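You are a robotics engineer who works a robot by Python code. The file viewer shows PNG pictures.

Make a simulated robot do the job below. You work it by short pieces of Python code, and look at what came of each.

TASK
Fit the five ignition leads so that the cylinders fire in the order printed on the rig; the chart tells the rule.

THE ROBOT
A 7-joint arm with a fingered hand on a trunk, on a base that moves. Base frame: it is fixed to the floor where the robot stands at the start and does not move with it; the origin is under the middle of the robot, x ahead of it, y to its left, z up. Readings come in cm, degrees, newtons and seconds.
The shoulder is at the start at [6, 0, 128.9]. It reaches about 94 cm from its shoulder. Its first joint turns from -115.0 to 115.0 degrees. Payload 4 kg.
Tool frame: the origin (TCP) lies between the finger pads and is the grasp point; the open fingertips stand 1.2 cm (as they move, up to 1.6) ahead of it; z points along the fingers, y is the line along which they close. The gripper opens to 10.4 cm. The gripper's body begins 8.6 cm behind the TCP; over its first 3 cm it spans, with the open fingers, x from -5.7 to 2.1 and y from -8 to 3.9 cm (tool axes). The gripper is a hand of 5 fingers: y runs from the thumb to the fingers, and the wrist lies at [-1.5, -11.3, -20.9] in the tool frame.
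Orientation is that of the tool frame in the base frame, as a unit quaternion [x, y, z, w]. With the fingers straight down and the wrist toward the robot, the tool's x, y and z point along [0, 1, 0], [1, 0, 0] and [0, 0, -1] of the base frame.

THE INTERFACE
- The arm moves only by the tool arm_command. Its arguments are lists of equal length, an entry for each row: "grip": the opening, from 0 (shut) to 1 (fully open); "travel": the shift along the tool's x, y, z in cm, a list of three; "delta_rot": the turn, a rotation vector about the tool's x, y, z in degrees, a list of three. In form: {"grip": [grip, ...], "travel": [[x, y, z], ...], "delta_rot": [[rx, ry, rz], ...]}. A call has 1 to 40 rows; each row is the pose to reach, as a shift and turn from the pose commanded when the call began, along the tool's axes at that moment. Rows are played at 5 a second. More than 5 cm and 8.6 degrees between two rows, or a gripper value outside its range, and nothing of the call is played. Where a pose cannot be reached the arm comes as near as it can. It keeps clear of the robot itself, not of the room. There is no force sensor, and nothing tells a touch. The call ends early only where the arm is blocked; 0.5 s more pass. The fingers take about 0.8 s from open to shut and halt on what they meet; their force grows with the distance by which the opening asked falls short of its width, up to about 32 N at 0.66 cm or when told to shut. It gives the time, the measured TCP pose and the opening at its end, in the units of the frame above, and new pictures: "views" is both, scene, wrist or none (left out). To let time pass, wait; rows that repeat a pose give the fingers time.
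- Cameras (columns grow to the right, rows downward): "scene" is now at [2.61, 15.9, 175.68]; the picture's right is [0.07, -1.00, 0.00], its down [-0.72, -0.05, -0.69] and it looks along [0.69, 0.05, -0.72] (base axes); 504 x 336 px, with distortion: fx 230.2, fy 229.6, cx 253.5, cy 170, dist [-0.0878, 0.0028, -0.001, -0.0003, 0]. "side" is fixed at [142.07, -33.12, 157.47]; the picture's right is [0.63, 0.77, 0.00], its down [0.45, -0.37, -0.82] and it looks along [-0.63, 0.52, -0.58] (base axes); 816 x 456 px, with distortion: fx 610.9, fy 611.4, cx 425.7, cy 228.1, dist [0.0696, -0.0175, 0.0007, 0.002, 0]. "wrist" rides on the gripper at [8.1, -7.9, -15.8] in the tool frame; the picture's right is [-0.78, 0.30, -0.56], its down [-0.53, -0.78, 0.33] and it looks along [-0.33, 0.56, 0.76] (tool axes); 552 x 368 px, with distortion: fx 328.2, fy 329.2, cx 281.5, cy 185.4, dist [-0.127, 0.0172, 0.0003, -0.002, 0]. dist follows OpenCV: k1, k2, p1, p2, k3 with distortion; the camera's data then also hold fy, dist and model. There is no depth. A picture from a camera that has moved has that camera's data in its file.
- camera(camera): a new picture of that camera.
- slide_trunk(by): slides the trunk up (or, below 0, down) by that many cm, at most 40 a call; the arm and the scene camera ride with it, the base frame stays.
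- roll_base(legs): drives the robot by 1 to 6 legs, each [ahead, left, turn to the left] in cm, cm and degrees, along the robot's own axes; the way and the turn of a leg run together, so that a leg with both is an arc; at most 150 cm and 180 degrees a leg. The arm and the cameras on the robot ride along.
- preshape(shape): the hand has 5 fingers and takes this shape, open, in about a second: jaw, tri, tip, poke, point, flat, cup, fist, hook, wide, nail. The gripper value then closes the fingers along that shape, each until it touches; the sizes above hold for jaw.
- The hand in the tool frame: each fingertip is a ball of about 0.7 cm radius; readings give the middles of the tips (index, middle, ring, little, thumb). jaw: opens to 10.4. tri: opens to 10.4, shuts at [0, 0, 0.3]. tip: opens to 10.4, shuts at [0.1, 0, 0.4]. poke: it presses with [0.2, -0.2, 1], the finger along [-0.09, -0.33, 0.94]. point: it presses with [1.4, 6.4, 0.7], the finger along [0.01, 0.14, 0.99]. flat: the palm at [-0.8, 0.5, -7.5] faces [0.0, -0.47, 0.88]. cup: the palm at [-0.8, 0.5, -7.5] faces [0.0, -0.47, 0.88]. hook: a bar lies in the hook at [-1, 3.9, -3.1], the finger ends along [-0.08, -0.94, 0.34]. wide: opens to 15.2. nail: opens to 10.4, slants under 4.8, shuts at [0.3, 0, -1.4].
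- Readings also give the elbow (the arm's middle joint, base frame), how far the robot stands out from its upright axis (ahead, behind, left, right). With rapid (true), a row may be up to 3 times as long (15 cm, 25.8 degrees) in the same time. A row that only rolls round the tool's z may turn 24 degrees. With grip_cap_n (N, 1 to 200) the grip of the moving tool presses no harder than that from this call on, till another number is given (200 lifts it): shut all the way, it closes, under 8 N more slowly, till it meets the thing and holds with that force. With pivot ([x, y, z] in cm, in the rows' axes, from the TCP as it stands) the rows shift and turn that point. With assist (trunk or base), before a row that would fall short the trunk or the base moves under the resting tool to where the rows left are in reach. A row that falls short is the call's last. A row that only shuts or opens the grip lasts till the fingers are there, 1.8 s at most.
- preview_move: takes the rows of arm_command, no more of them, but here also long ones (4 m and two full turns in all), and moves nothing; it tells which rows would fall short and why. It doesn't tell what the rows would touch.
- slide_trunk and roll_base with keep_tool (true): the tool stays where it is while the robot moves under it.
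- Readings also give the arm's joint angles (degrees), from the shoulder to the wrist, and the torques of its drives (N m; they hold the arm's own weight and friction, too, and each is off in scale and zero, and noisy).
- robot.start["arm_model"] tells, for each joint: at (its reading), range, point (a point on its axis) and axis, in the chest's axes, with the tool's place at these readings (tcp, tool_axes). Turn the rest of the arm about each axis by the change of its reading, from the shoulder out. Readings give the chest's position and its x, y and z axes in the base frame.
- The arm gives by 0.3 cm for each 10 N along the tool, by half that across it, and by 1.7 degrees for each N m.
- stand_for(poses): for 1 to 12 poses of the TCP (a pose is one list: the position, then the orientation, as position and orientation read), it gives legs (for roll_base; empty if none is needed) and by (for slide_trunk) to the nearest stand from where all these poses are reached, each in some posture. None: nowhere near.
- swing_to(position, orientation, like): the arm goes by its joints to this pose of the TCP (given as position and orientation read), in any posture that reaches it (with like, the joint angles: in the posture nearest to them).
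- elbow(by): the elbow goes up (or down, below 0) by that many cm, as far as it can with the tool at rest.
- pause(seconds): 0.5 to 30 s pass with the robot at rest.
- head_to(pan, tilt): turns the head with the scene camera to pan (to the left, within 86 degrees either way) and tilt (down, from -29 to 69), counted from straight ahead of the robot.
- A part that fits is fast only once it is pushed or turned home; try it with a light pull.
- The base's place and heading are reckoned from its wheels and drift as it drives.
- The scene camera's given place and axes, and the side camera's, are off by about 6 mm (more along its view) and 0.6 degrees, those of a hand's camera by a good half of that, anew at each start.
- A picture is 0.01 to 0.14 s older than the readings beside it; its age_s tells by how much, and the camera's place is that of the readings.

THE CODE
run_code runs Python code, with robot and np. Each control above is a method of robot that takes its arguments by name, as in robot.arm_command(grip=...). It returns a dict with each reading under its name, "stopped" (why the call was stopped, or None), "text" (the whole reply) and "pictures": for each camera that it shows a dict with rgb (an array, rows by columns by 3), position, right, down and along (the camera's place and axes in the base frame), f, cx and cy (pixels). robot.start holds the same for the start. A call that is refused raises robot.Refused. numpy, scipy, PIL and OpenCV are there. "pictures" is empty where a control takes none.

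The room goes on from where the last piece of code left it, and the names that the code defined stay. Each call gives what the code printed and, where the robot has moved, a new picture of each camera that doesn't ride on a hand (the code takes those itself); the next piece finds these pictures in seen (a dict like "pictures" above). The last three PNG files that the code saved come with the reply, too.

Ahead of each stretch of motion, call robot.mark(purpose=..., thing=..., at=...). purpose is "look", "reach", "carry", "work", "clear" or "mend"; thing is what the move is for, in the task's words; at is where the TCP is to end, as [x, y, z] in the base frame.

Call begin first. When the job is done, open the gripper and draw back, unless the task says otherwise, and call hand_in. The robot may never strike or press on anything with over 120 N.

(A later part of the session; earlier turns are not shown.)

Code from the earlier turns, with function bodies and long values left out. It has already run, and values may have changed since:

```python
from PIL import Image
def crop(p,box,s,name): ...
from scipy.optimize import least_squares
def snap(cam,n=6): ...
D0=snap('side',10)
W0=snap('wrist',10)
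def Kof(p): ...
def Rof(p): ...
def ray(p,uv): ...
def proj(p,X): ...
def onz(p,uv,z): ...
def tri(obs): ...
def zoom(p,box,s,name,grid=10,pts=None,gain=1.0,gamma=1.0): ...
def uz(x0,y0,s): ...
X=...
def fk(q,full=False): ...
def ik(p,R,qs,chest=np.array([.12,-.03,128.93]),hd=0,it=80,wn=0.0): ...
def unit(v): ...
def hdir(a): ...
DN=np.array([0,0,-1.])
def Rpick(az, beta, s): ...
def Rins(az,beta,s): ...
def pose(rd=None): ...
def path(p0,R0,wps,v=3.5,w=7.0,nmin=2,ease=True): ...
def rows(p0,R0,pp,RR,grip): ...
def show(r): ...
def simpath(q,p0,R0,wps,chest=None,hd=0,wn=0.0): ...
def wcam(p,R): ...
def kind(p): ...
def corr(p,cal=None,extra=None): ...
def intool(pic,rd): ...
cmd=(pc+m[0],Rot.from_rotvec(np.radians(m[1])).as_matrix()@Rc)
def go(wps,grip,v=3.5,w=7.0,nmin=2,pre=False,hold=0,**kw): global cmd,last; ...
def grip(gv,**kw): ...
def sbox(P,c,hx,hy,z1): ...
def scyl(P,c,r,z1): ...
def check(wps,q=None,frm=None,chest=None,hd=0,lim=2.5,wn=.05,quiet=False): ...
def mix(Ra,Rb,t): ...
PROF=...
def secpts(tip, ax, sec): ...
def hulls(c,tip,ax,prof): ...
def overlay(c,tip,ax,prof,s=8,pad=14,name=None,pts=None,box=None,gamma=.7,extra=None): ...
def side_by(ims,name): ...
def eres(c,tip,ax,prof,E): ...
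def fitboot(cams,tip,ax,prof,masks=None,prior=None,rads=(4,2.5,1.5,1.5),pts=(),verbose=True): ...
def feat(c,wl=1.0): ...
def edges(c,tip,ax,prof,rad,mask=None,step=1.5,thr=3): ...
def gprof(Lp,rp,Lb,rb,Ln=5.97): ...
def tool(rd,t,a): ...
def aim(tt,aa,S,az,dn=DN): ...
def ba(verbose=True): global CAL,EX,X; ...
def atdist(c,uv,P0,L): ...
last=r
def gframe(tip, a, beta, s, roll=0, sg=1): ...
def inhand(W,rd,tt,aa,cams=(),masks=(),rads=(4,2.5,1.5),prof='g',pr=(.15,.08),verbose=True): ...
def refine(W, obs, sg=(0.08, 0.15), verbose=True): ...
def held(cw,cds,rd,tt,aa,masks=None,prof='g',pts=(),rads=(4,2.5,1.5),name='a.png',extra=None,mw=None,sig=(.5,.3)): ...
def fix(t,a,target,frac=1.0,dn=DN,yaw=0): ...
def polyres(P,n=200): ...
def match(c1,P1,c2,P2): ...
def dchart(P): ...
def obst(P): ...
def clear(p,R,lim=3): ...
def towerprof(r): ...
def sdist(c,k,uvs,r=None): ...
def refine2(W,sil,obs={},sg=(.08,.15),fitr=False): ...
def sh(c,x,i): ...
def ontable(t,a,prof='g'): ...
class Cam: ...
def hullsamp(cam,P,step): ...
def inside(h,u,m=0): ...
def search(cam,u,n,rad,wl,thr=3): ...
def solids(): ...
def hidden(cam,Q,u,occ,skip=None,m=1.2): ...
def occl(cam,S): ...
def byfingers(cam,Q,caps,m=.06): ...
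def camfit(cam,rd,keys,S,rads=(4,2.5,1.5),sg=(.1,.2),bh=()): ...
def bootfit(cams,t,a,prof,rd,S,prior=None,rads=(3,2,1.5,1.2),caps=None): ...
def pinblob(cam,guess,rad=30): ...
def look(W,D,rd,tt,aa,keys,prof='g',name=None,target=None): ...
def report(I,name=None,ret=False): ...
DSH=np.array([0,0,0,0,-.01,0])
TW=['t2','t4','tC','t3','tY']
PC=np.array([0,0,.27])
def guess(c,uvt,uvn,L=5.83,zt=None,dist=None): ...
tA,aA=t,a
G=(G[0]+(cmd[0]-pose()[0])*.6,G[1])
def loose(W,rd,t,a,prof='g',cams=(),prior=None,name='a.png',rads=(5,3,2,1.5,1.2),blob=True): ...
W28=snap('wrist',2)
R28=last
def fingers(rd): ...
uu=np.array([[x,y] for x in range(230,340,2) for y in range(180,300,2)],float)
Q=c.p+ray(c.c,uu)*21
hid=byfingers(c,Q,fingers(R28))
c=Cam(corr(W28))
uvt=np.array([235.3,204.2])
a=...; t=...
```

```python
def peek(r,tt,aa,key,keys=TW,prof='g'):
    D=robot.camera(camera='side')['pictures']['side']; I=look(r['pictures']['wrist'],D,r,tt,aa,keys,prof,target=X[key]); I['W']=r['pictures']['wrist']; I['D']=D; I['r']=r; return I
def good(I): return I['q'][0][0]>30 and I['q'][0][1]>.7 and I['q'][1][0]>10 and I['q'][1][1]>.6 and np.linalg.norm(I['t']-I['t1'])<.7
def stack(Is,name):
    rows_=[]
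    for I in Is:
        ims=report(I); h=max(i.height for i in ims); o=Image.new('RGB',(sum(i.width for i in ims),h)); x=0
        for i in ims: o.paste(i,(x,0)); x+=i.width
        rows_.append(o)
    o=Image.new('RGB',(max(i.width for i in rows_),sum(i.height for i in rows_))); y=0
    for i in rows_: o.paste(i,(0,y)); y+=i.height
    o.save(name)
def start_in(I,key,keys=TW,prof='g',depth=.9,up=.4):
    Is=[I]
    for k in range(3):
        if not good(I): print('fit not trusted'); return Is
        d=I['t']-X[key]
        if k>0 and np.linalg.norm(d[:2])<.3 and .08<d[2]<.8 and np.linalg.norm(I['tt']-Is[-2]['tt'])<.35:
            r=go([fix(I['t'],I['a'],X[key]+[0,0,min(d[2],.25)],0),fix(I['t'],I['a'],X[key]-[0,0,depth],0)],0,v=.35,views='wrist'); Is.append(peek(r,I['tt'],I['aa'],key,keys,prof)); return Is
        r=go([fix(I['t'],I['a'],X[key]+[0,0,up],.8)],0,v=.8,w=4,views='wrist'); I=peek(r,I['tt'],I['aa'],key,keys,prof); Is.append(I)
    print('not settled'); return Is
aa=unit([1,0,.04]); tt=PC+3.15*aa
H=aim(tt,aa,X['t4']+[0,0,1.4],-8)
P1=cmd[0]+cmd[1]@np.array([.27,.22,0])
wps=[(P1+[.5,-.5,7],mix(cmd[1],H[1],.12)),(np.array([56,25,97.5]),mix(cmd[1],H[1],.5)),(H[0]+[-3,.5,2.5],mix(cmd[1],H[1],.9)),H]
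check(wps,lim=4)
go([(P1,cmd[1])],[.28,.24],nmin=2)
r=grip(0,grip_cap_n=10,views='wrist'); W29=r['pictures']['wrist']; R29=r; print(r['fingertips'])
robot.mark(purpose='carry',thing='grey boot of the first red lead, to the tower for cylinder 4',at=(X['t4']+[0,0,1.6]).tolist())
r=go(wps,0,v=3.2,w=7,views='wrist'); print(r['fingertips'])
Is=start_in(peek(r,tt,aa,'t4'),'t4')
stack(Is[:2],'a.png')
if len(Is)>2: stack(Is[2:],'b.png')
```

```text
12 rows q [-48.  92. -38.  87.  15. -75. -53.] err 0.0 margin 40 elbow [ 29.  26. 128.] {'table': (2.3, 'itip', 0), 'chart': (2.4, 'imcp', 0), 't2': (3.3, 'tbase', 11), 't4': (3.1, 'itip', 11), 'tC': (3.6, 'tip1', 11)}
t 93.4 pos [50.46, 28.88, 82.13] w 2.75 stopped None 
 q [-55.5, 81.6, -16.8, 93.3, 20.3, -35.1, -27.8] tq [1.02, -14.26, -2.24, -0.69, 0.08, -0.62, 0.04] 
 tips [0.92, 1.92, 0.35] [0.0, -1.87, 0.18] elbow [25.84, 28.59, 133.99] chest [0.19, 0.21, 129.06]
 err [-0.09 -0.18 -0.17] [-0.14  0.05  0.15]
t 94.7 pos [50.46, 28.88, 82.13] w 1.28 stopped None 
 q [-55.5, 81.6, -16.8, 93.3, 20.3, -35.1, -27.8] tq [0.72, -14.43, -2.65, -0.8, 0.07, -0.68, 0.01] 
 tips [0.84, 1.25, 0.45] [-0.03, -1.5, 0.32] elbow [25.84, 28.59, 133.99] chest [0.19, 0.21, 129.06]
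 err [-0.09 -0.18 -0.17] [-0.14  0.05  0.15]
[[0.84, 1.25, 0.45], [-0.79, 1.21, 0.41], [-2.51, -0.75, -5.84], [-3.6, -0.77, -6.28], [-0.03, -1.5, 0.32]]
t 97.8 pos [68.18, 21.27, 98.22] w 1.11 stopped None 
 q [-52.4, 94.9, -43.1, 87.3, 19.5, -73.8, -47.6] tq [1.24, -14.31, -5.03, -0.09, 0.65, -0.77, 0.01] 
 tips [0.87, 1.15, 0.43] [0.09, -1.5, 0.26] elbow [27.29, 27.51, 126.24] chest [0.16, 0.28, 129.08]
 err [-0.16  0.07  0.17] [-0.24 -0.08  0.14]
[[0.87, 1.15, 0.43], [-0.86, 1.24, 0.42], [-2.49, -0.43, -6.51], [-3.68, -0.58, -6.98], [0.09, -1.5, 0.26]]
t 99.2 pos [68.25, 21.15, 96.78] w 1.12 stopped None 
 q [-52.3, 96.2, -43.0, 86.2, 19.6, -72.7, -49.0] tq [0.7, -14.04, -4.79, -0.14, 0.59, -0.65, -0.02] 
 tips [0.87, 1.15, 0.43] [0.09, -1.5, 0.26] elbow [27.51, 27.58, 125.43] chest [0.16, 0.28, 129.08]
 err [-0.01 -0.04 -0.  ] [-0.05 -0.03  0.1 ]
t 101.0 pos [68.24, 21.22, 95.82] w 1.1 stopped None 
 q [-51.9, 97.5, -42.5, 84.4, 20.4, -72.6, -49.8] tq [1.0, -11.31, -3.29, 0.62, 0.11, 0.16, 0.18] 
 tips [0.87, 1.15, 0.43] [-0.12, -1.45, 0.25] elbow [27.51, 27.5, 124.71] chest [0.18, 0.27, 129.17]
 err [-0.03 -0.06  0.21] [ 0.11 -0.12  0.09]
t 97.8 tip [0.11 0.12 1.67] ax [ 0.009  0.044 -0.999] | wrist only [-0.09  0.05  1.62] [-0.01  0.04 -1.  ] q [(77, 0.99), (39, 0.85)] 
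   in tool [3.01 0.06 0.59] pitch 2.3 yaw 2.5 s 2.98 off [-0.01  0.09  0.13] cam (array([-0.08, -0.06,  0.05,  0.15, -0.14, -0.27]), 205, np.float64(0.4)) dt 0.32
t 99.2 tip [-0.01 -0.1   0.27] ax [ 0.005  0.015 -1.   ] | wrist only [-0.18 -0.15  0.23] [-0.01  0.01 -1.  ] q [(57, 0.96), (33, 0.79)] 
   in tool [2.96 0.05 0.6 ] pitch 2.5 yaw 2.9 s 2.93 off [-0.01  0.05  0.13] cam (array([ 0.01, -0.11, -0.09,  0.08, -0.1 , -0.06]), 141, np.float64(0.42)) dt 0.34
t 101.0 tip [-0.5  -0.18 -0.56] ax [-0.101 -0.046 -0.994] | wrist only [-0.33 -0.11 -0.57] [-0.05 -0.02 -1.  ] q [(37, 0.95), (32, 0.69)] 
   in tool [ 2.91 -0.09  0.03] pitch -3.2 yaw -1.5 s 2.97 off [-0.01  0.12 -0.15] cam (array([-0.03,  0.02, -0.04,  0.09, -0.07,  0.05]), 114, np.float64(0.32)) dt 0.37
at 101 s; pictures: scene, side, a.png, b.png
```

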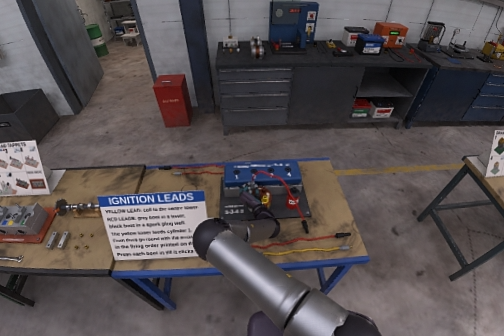

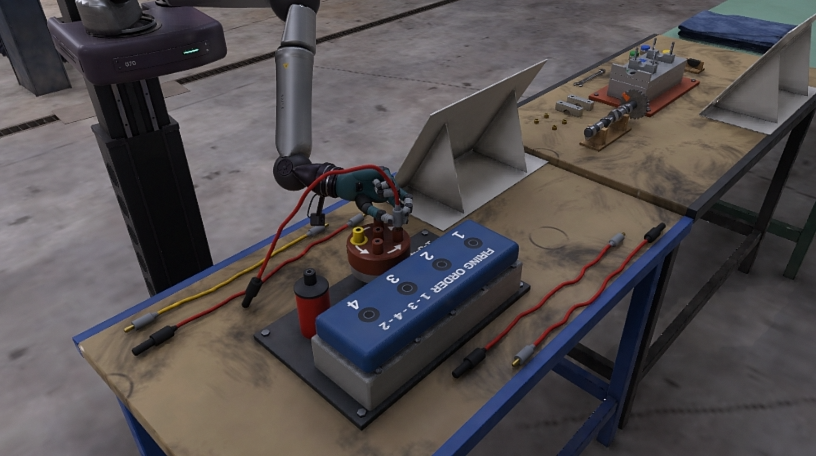

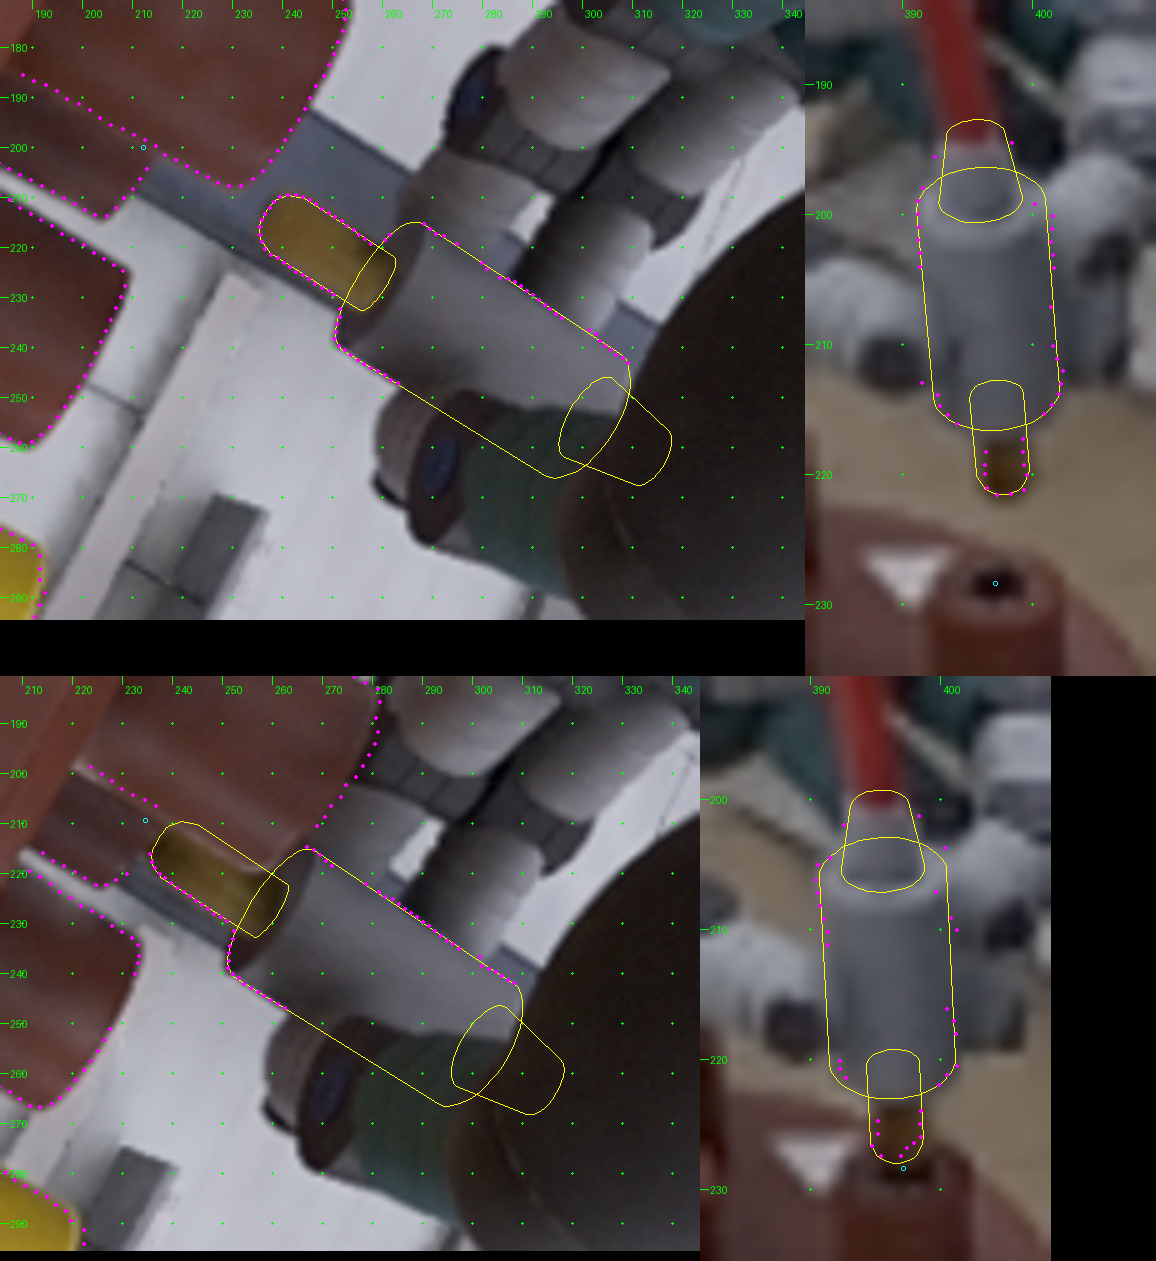

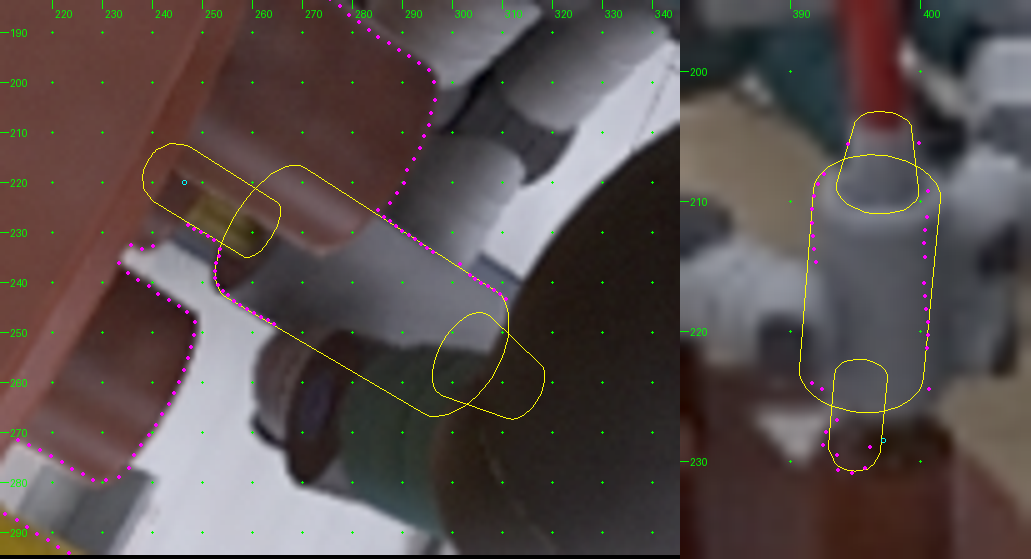

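```python
def force(r1,r0):
    q=np.array(r1['joint angles']); pp,RR,pts,axs=fk(q,True); J=np.cross(axs,pp-pts)/100
    d=np.array(r1['joint torques'])-np.array(r0['joint torques']); w=1/np.array([.5,.6,.5,.5,.12,.12,.06])
    return -np.linalg.lstsq(J*w[:,None],d*w,rcond=None)[0]
rfree=Is[1]['r']; print('F',force(last,rfree).round(1))
robot.mark(purpose='work',thing='press the grey boot into the tower till it clicks',at=(cmd[0]-[0,0,1.2]).tolist())
r=go([(cmd[0]-[0,0,1.2],cmd[1])],0,v=.35,views='wrist'); print('F',force(last,rfree).round(1),r['fingertips'])
W30=r['pictures']['wrist']; D30=robot.camera(camera='side')['pictures']['side']
side_by([zoom(W30,(190,150,370,320),5,None,gamma=.7),zoom(D30,(365,180,425,250),13,None,gamma=.6)],'b.png')
```

```text
F [0.4 0.6 4.3]
t 102.7 pos [68.11, 21.37, 95.04] w 1.06 stopped None 
 q [-51.4, 98.8, -41.9, 82.8, 21.2, -72.7, -50.7] tq [1.1, -7.96, -0.72, 1.17, -0.7, 0.94, 0.43] 
 tips [0.76, 1.09, 0.47] [-0.3, -1.6, 0.3] elbow [27.52, 27.23, 123.71] chest [0.06, 0.18, 129.1]
 err [-0.16  0.09  0.63] [ 0.1  -0.36  0.26]
F [2.2 0.5 9.4] [[0.76, 1.09, 0.47], [-0.88, 1.14, 0.41], [-2.49, -0.43, -6.51], [-3.69, -0.59, -7.03], [-0.3, -1.6, 0.3]]
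at 103 s; pictures: scene, side, b.png
```

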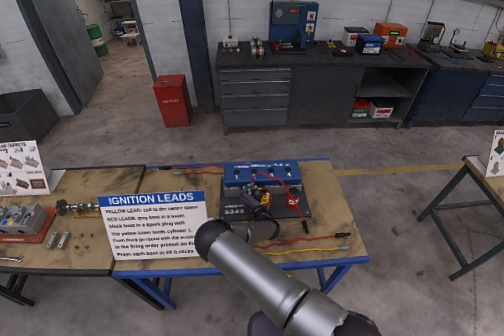

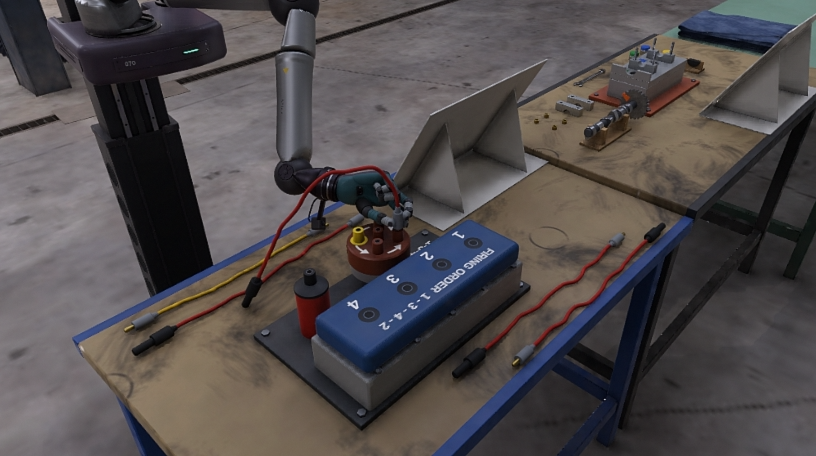

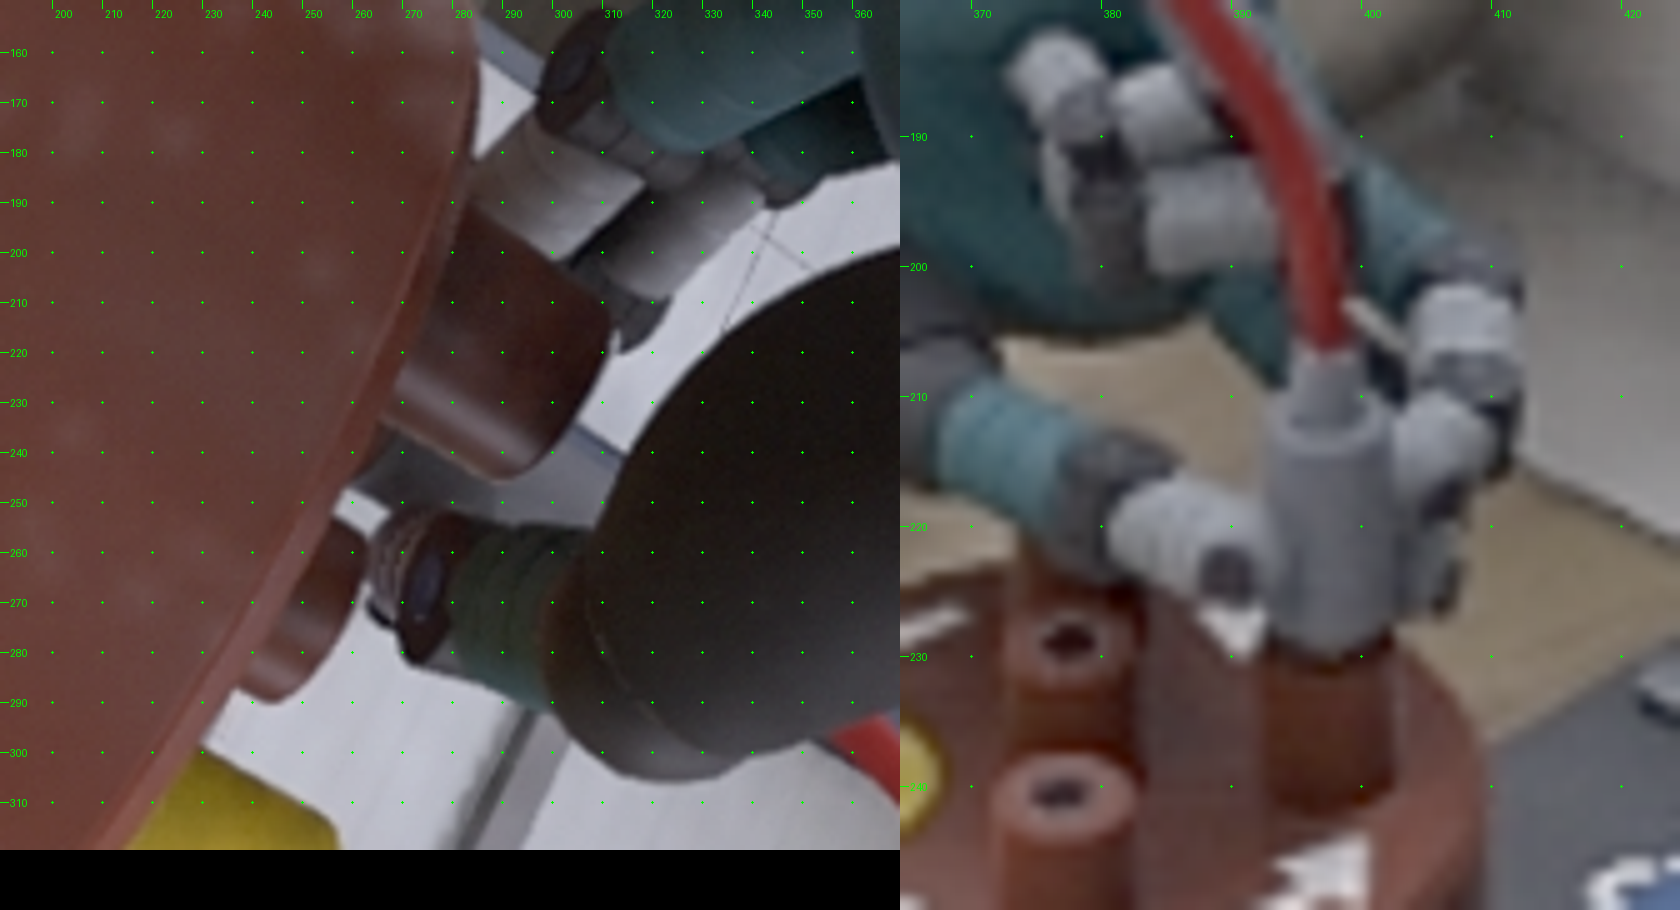

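```python
def depth(D,key,rd=None,prof='g',d0=1.3,name='a.png',W=None,s=22):
    cd=Cam(corr(D,None,DSH)); S={k:v for k,v in solids().items() if k not in (key,'b'+key,'cap','coilB')}
    pr=lambda t,a:np.r_[(t-X[key])[:2]/.04,a[:2]/.04]
    t,a,q=bootfit([cd],X[key]-[0,0,d0],DN,prof,rd or last,S,pr,rads=(1.6,1.5,1.2))
    print(key,'depth',round(X[key][2]-t[2],2),a.round(3),q)
    if name: side_by([overlay(cd.out(),t,a,PROF[prof],s=s,pad=8,pts=cd.pts,gamma=.6),overlay(cd.out(),X[key]-[0,0,PROF[prof][0][-1][0]],DN,PROF[prof],s=s,pad=8,gamma=.6)],name)
    return X[key][2]-t[2]
depth(D30,'t4',d0=1.1); depth(D30,'t4',d0=1.5)
```

```text
t4 depth 0.85 [-0.025 -0.02  -0.999] [(38, 0.89)]
t4 depth 1.28 [-0.011 -0.028 -1.   ] [(40, 0.82)]
at 103 s; pictures: a.png
```

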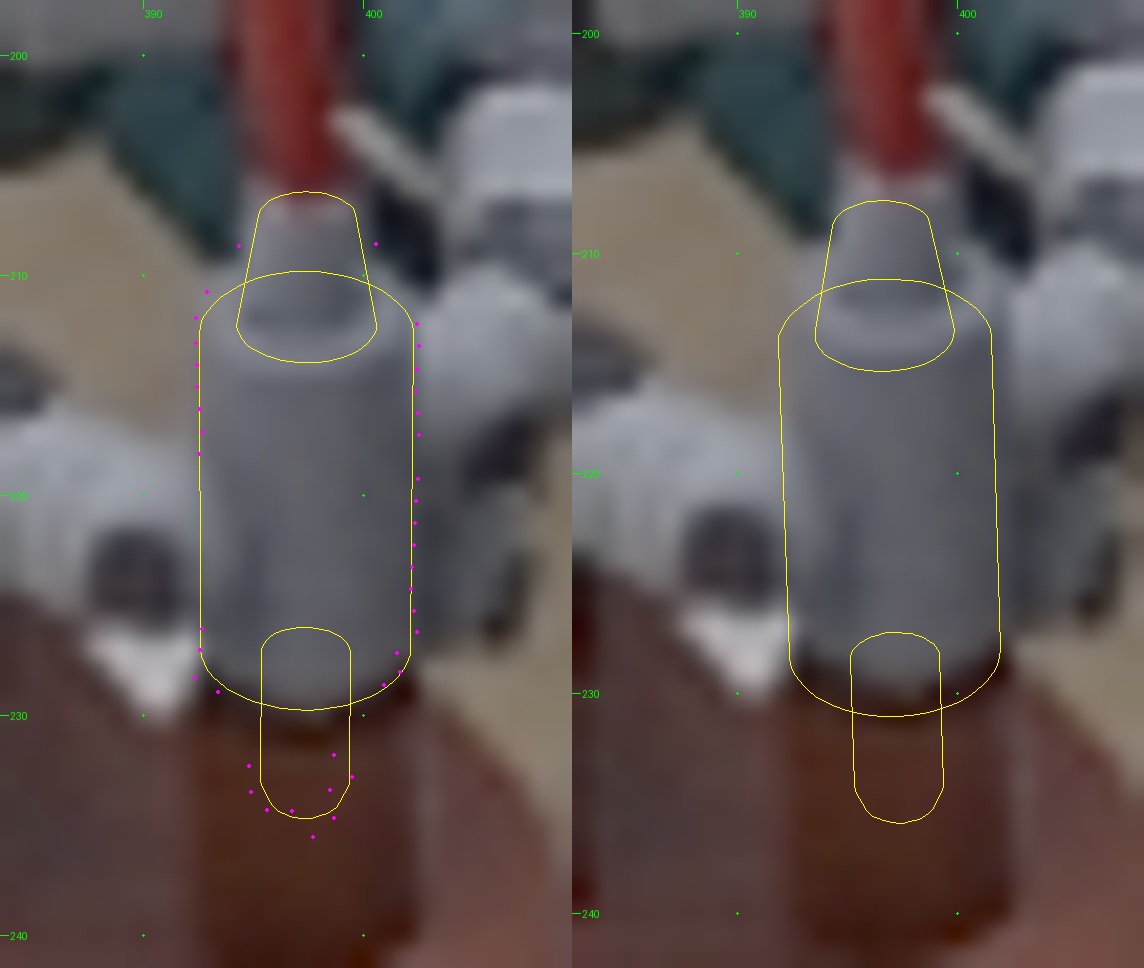

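```python
r=go([(cmd[0]-[0,0,.8],cmd[1])],0,v=.25,views='wrist',grip_cap_n=15); print('F',force(last,rfree).round(1),r['fingertips'])
W31=r['pictures']['wrist']; D31=robot.camera(camera='side')['pictures']['side']
side_by([zoom(D,(382,195,415,245),18,None,gamma=.6,grid=5) for D in (D30,D31)],'b.png')
```

```text
t 104.5 pos [68.28, 21.37, 94.27] w 1.18 stopped None 
 q [-51.0, 99.7, -41.6, 81.6, 21.7, -72.8, -51.2] tq [0.59, -6.71, 0.48, 1.03, -1.18, 1.33, 0.53] 
 tips [0.76, 1.09, 0.47] [-0.59, -1.46, 0.19] elbow [27.67, 27.02, 123.4] chest [0.04, 0.15, 129.1]
 err [0.01 0.09 0.66] [ 0.08 -0.6   0.26]
F [ 2.1 -0.4 12.2] [[0.76, 1.09, 0.47], [-0.87, 1.1, 0.3], [-2.49, -0.43, -6.51], [-3.69, -0.59, -7.03], [-0.59, -1.46, 0.19]]
at 104 s; pictures: scene, side, b.png
```

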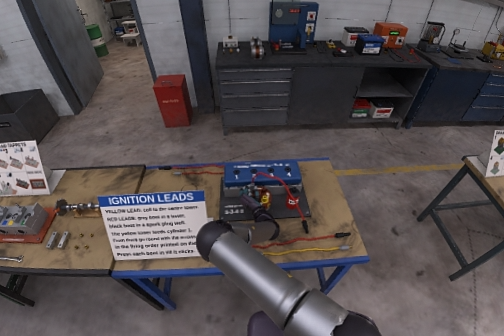

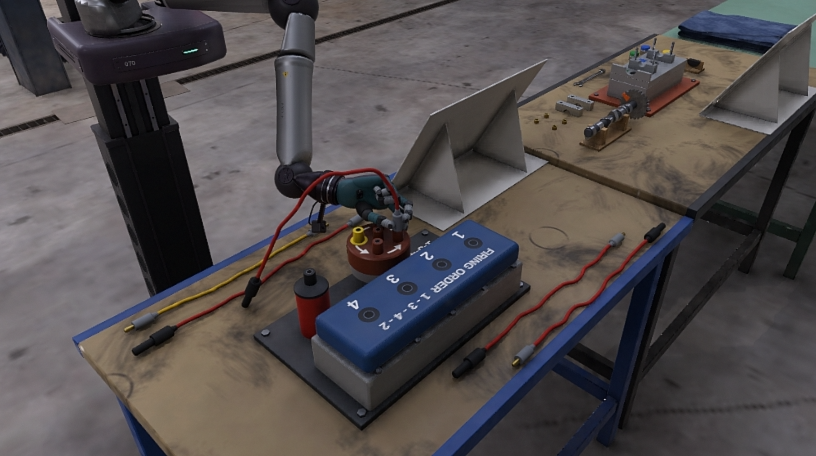

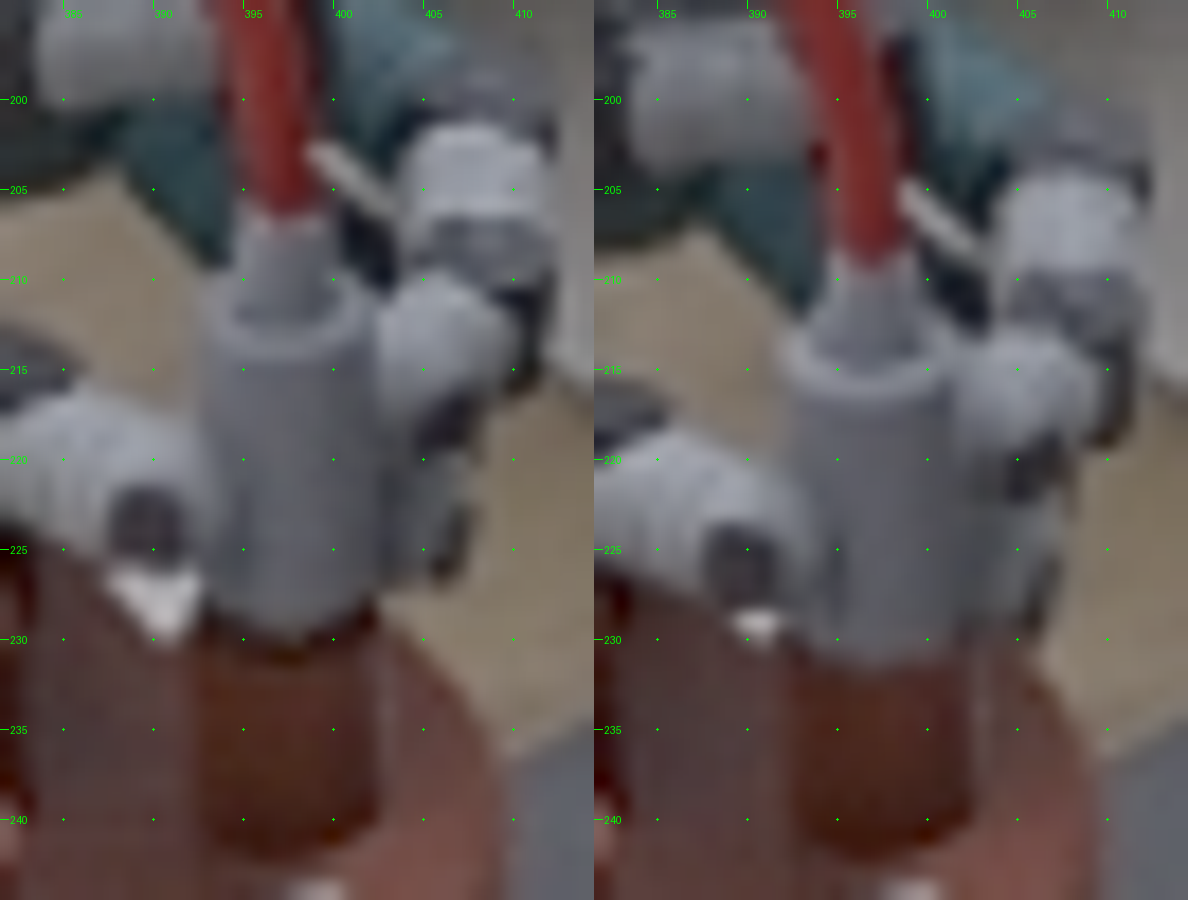

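```python
robot.mark(purpose='work',thing='light pull on the grey boot to check it is home',at=(cmd[0]+[0,0,1.6]).tolist())
r=go([(cmd[0]+[0,0,1.65],cmd[1])],0,v=.55,grip_cap_n=10); print('F',force(last,rfree).round(1),r['fingertips'])
D32=robot.camera(camera='side')['pictures']['side']
side_by([zoom(D,(382,195,415,245),18,None,gamma=.6,grid=5) for D in (D31,D32)],'b.png')
```

```text
t 106.0 pos [68.32, 21.3, 95.11] w 1.22 stopped None 
 q [-51.6, 98.1, -42.0, 83.8, 20.4, -72.5, -50.2] tq [0.02, -18.0, -6.73, -0.73, 1.27, -1.73, -0.12] 
 tips [0.83, 0.96, 0.36] [0.1, -1.47, 0.31] elbow [27.42, 27.0, 124.15] chest [0.36, 0.29, 129.06]
 err [ 0.05  0.02 -0.15] [-0.36  0.23 -0.07]
F [-0.  -0.7 -5.6] [[0.83, 0.96, 0.36], [-0.97, 1.23, 0.43], [-2.49, -0.43, -6.51], [-3.69, -0.59, -7.03], [0.1, -1.47, 0.31]]
at 106 s; pictures: scene, side, b.png
```

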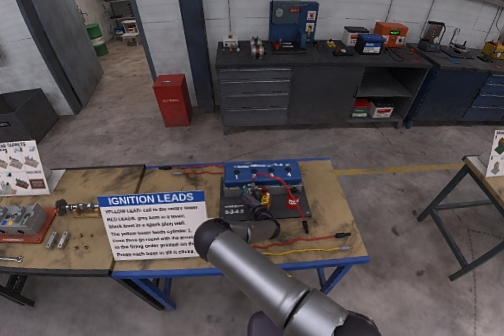

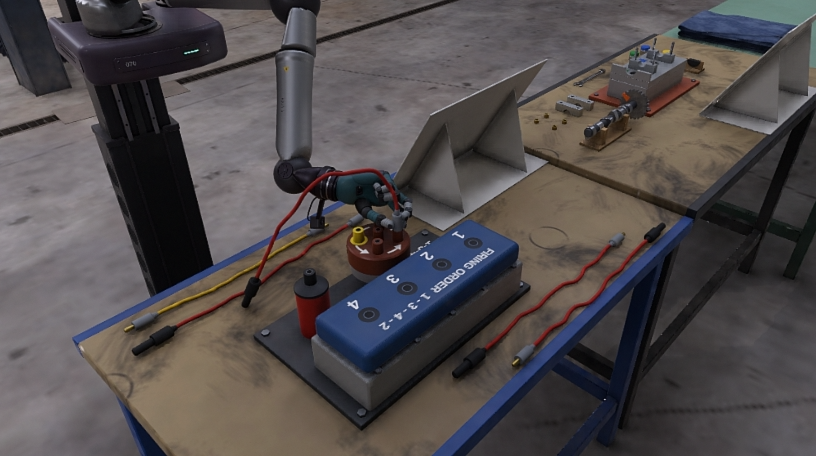

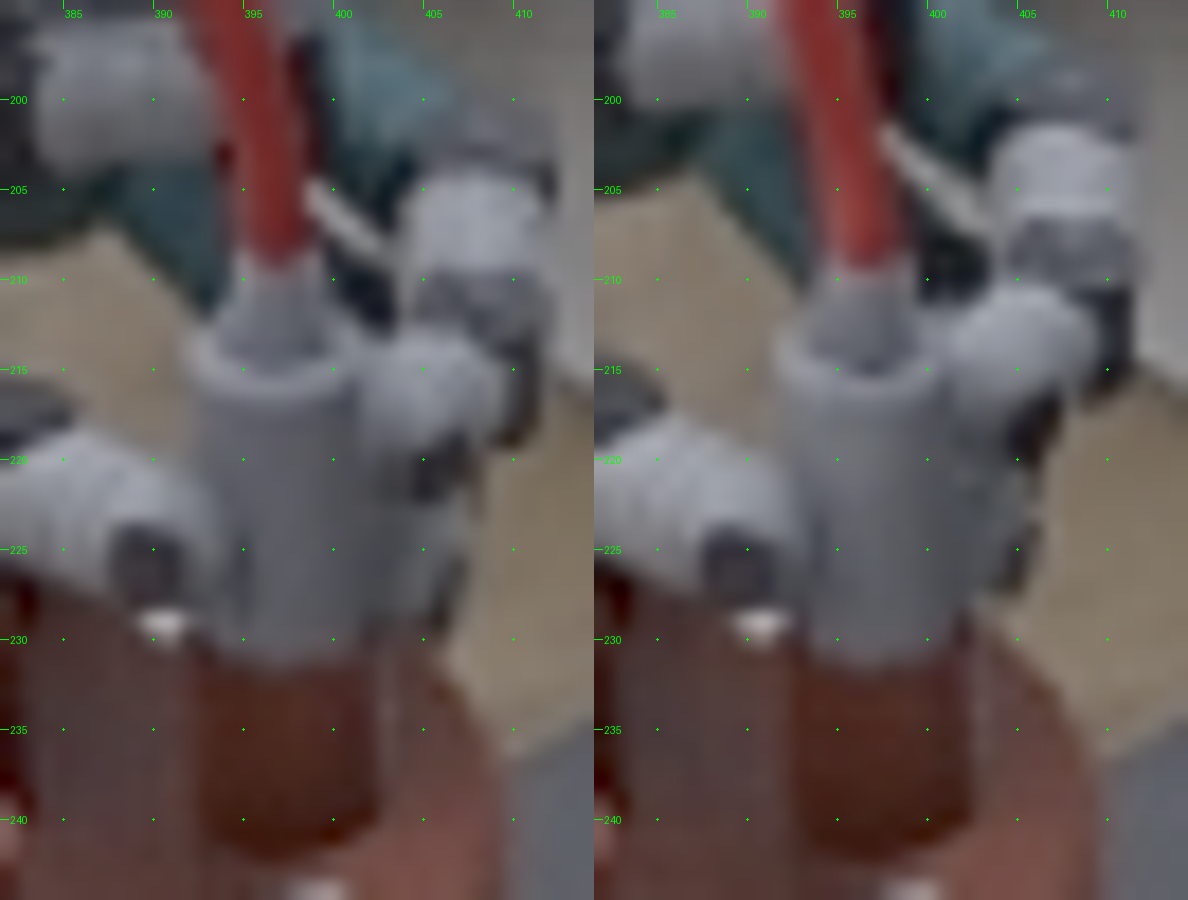

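```python
FILLED=['t4']
robot.mark(purpose='clear',thing='grey boot of the first red lead',at=(cmd[0]-8*hdir(-8)+[0,0,2]).tolist())
p0=cmd[0]; go([(p0+[0,0,.05],cmd[1]),(p0-1.0*hdir(-8)+[0,0,.6],cmd[1]),(p0-8*hdir(-8)+[0,0,2],cmd[1])],[.3,.32,.32,.32,.32,.32],v=2,nmin=6) if False else None
grip(.32)
go([(p0-2*hdir(-8)+[0,0,.7],cmd[1]),(p0-9*hdir(-8)+[0,0,2.5],cmd[1])],.32,v=2.5)
W33=snap('wrist',3); D33=snap('side',4); S33=snap('scene',4); R33=last
zoom(D33,(220,140,440,330),5.5,'a.png',gamma=.7)
zoom(S33,(220,160,350,260),9,'b.png',gamma=.7)
zoom(W33,(0,0,552,368),2.4,'c.png',grid=20,gamma=.7)
```

```text
t 107.5 pos [68.13, 21.18, 95.23] w 3.33 stopped None 
 q [-51.6, 98.0, -42.0, 83.8, 20.4, -72.6, -50.2] tq [0.87, -14.44, -4.81, -0.11, 0.56, -0.73, 0.05] 
 tips [0.92, 2.4, 0.35] [-0.03, -2.52, 0.29] elbow [27.34, 27.11, 124.31] chest [0.33, 0.36, 129.28]
 err [-0.14 -0.1  -0.03] [-0.11  0.22  0.17]
t 109.2 pos [59.33, 22.42, 97.73] w 3.33 stopped None 
 q [-62.4, 92.3, -37.7, 101.8, 25.2, -79.9, -50.5] tq [0.53, -13.28, -4.32, 1.31, 0.65, -0.74, 0.03] 
 tips [0.92, 2.4, 0.35] [-0.05, -2.45, 0.3] elbow [22.3, 31.19, 127.44] chest [0.07, 0.27, 128.95]
 err [-0.03 -0.12 -0.03] [-0.11  0.22  0.17]
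at 109 s; pictures: scene, side, a.png, b.png, c.png
```

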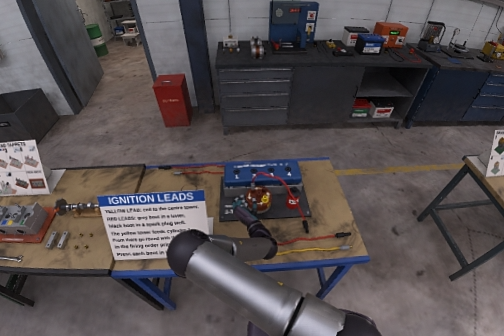

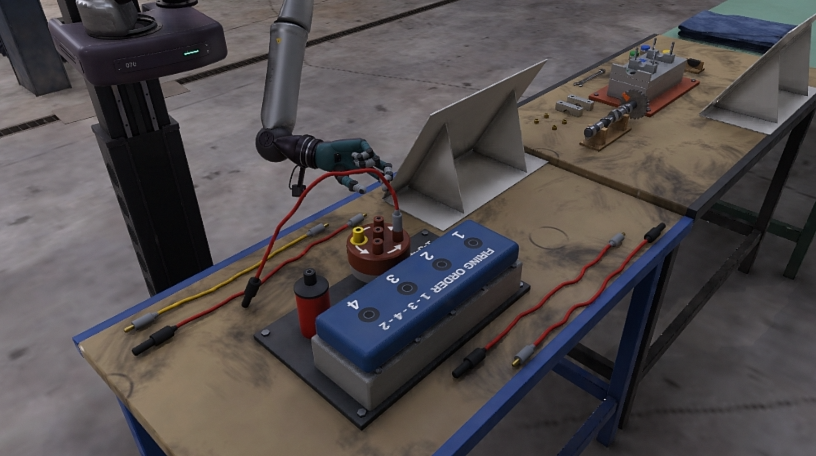

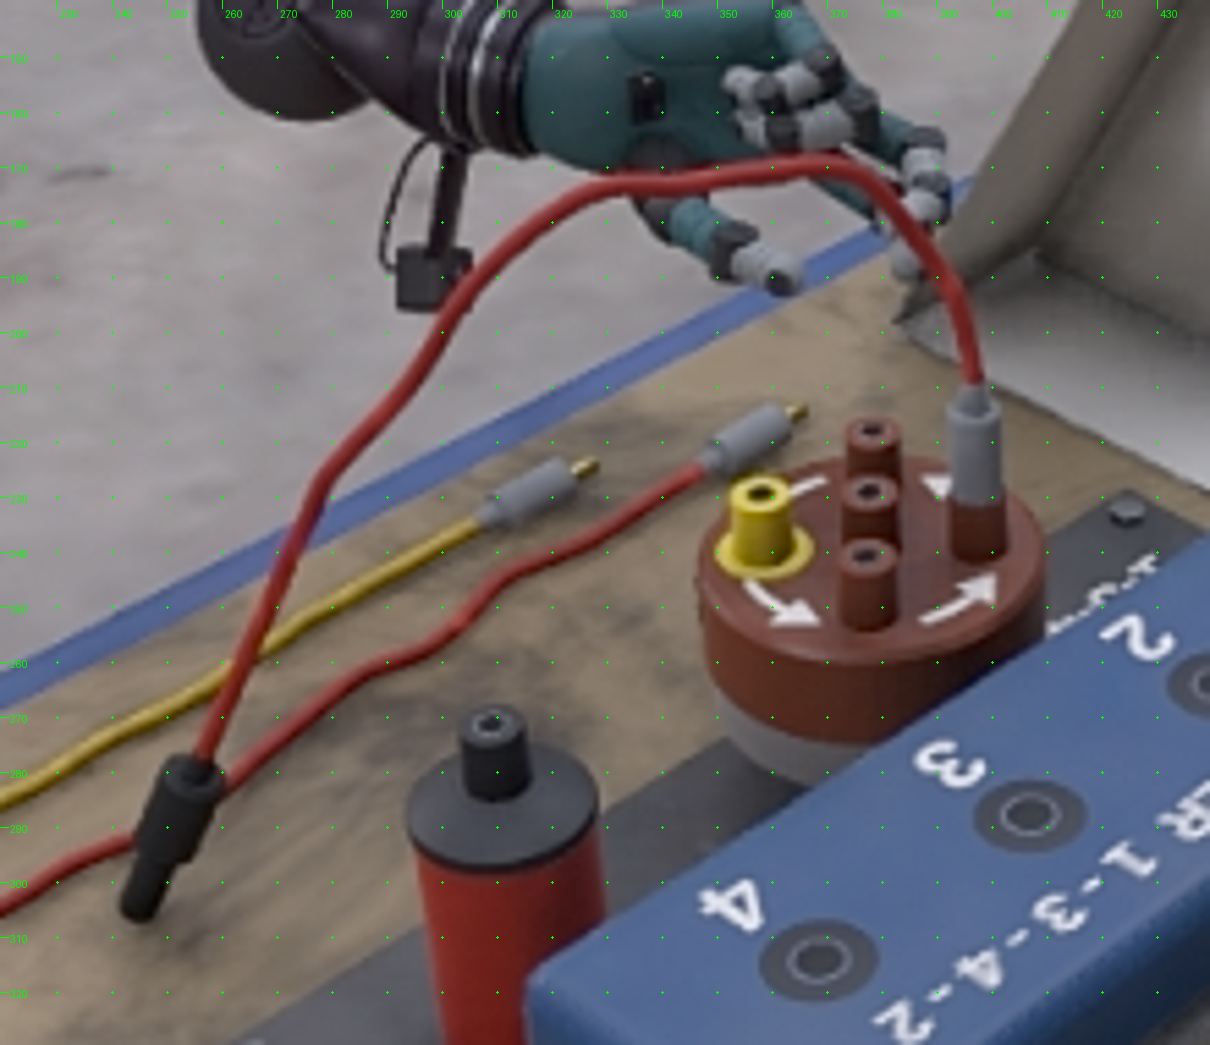

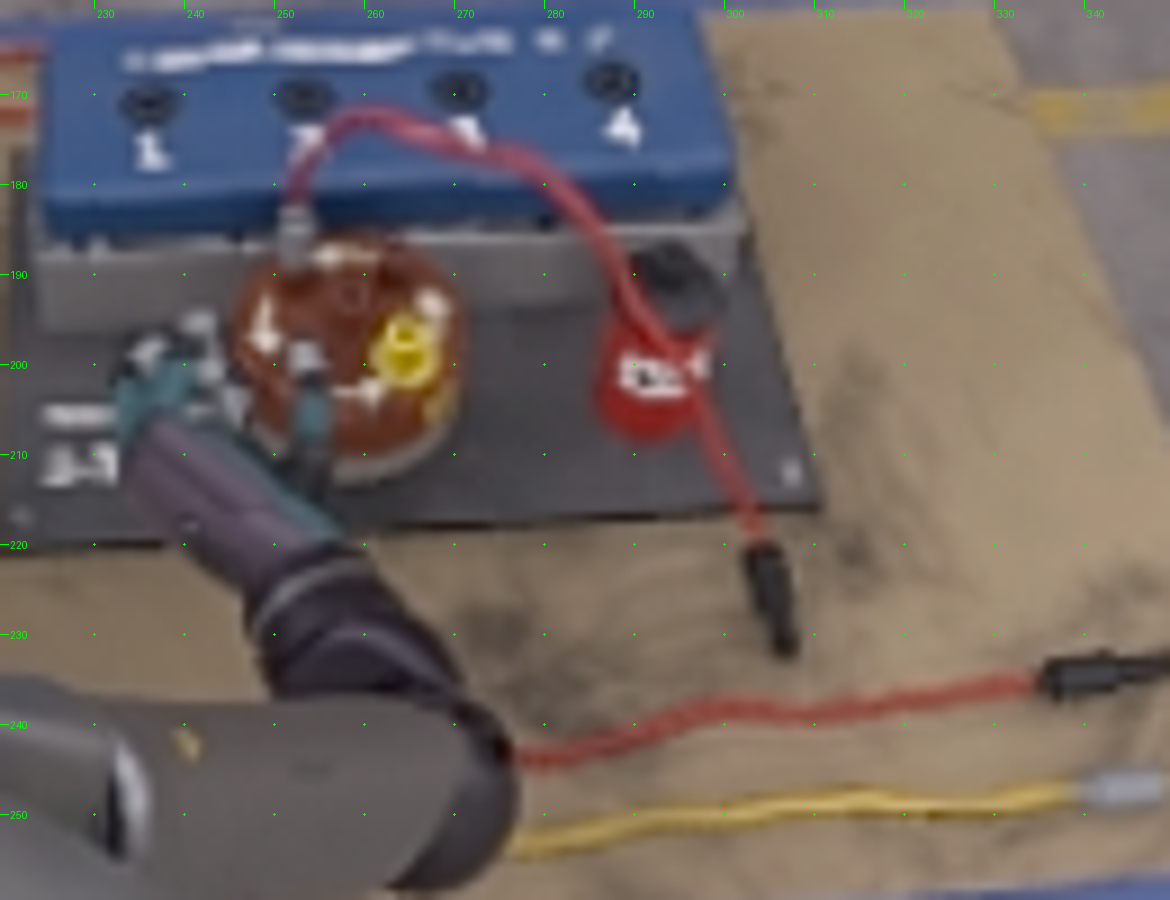

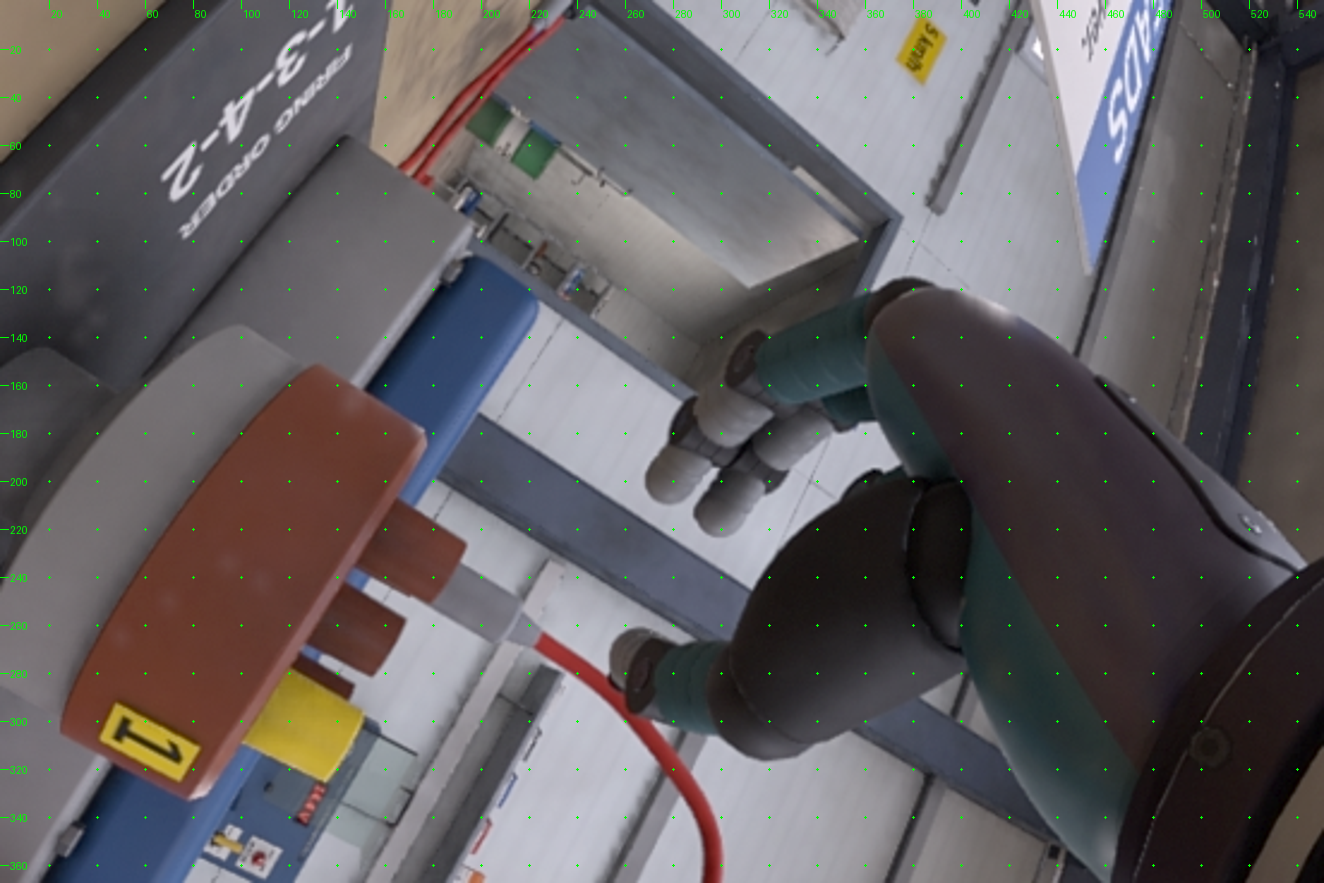

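```python
def bprof(Lp,rp,Lb,rb,Ln): return [[(0,rp*.6),(.1,rp*.85),(.28,rp),(Lp,rp)],[(Lp,rb-.04),(Lp+.05,rb),(Lb-.1,rb),(Lb,rb-.1)],[(Lb,.57),(Ln,.4)]]
c2=[corr(W0),corr(D0)]
x=np.r_[X['Atip'],-75.6,X['Btip'],-79,3.3,.62,6.8,1.03]
def rs(x,Es): return np.concatenate([eres(c,x[4*j:4*j+3],hdir(x[4*j+3]),bprof(*x[8:],x[10]+1.03),Es[j][i]) for j in (0,1) for i,c in enumerate(c2)])
for rad in (2,1.5,1.5):
    Es=[[edges(c,x[4*j:4*j+3],hdir(x[4*j+3]),bprof(*x[8:],x[10]+1.03),rad,None,step=1) for c in c2] for j in (0,1)]
    x=least_squares(rs,x,args=(Es,),loss='soft_l1',f_scale=.4).x
print(x.round(2)); PROF['b']=bprof(*x[8:],x[10]+1.03)
side_by([overlay(c,x[:3],hdir(x[3]),PROF['b'],s=12,pts=[e[1] for e in E],pad=5) for c,E in zip(c2,Es[0])],'a.png')
za=uz(220,140,5.5); zs=uz(220,160,9); cd=corr(D33); cs=corr(S33)
t0=tri([(cd,za(137,912)),(cs,zs(787,652))]); n0=tri([(cd,za(203,760)),(cs,zs(760,540))]); print(t0,n0,np.linalg.norm(t0[0]-n0[0]))
CA=match(cs,[zs(*p) for p in [(730,470),(690,375),(630,300),(590,220),(520,160),(440,137),(365,118),(315,155),(298,195)]],cd,[za(*p) for p in [(205,755),(270,610),(320,485),(400,390),(460,295),(540,220),(600,188),(700,180),(820,165),(880,192),(930,255),(965,325),(976,385)]])
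c=[Cam(cd),Cam(cs)]; t,a,q=bootfit(c,t0[0],t0[0]-n0[0],'b',R33,{},lambda t,a:ontable(t,a,'b'),rads=(1.5,1.2),caps=[]); print(t,a,q,ontable(t,a,'b')); tA,aA=t,a
side_by([overlay(k.out(),t,a,PROF['b'],s=s,pts=k.pts,pad=6) for k,s in zip(c,(16,22))],'b.png')
```

```text
[ 64.39 -21.39  81.06 -76.04  55.03 -24.39  81.09 -79.32   3.52   0.65
   6.77   1.04]
(array([55.14413909, -4.70794316, 80.22947459]), [array([ 0.4, -0.1]), array([0.2, 0.1])]) (array([57.44145104, -2.33951727, 87.08699173]), [array([ 0.1, -0. ]), array([0., 0.])]) 7.61003447767942
[300.61111111 211.72222222] [58.5 -0.2 91.6] 0.0
[296.16666667 201.16666667] [59.7  2.4 97.4] 0.0
[289.5        192.83333333] [ 60.9   5.5 101.2] 0.2
[285.05555556 183.94444444] [ 62.5   7.6 104.7] 0.1
[277.27777778 177.27777778] [ 64.1  10.9 106.7] 0.1
[268.38888889 174.72222222] [ 65.5  14.4 106.5] 0.0
[260.05555556 172.61111111] [ 66.9  17.9 106. ] 0.2
[254.5        176.72222222] [ 66.9  20.1 103.2] 0.0
[252.61111111 181.16666667] [68.8 21.1 98.1] 0.0
[55.12113143 -4.77139824 80.30692638] [-0.29595887 -0.32193569 -0.89931405] [(66, 0.94), (21, 1.0)] [np.float64(-0.6425537844624785)]
at 109 s; pictures: a.png, b.png
```

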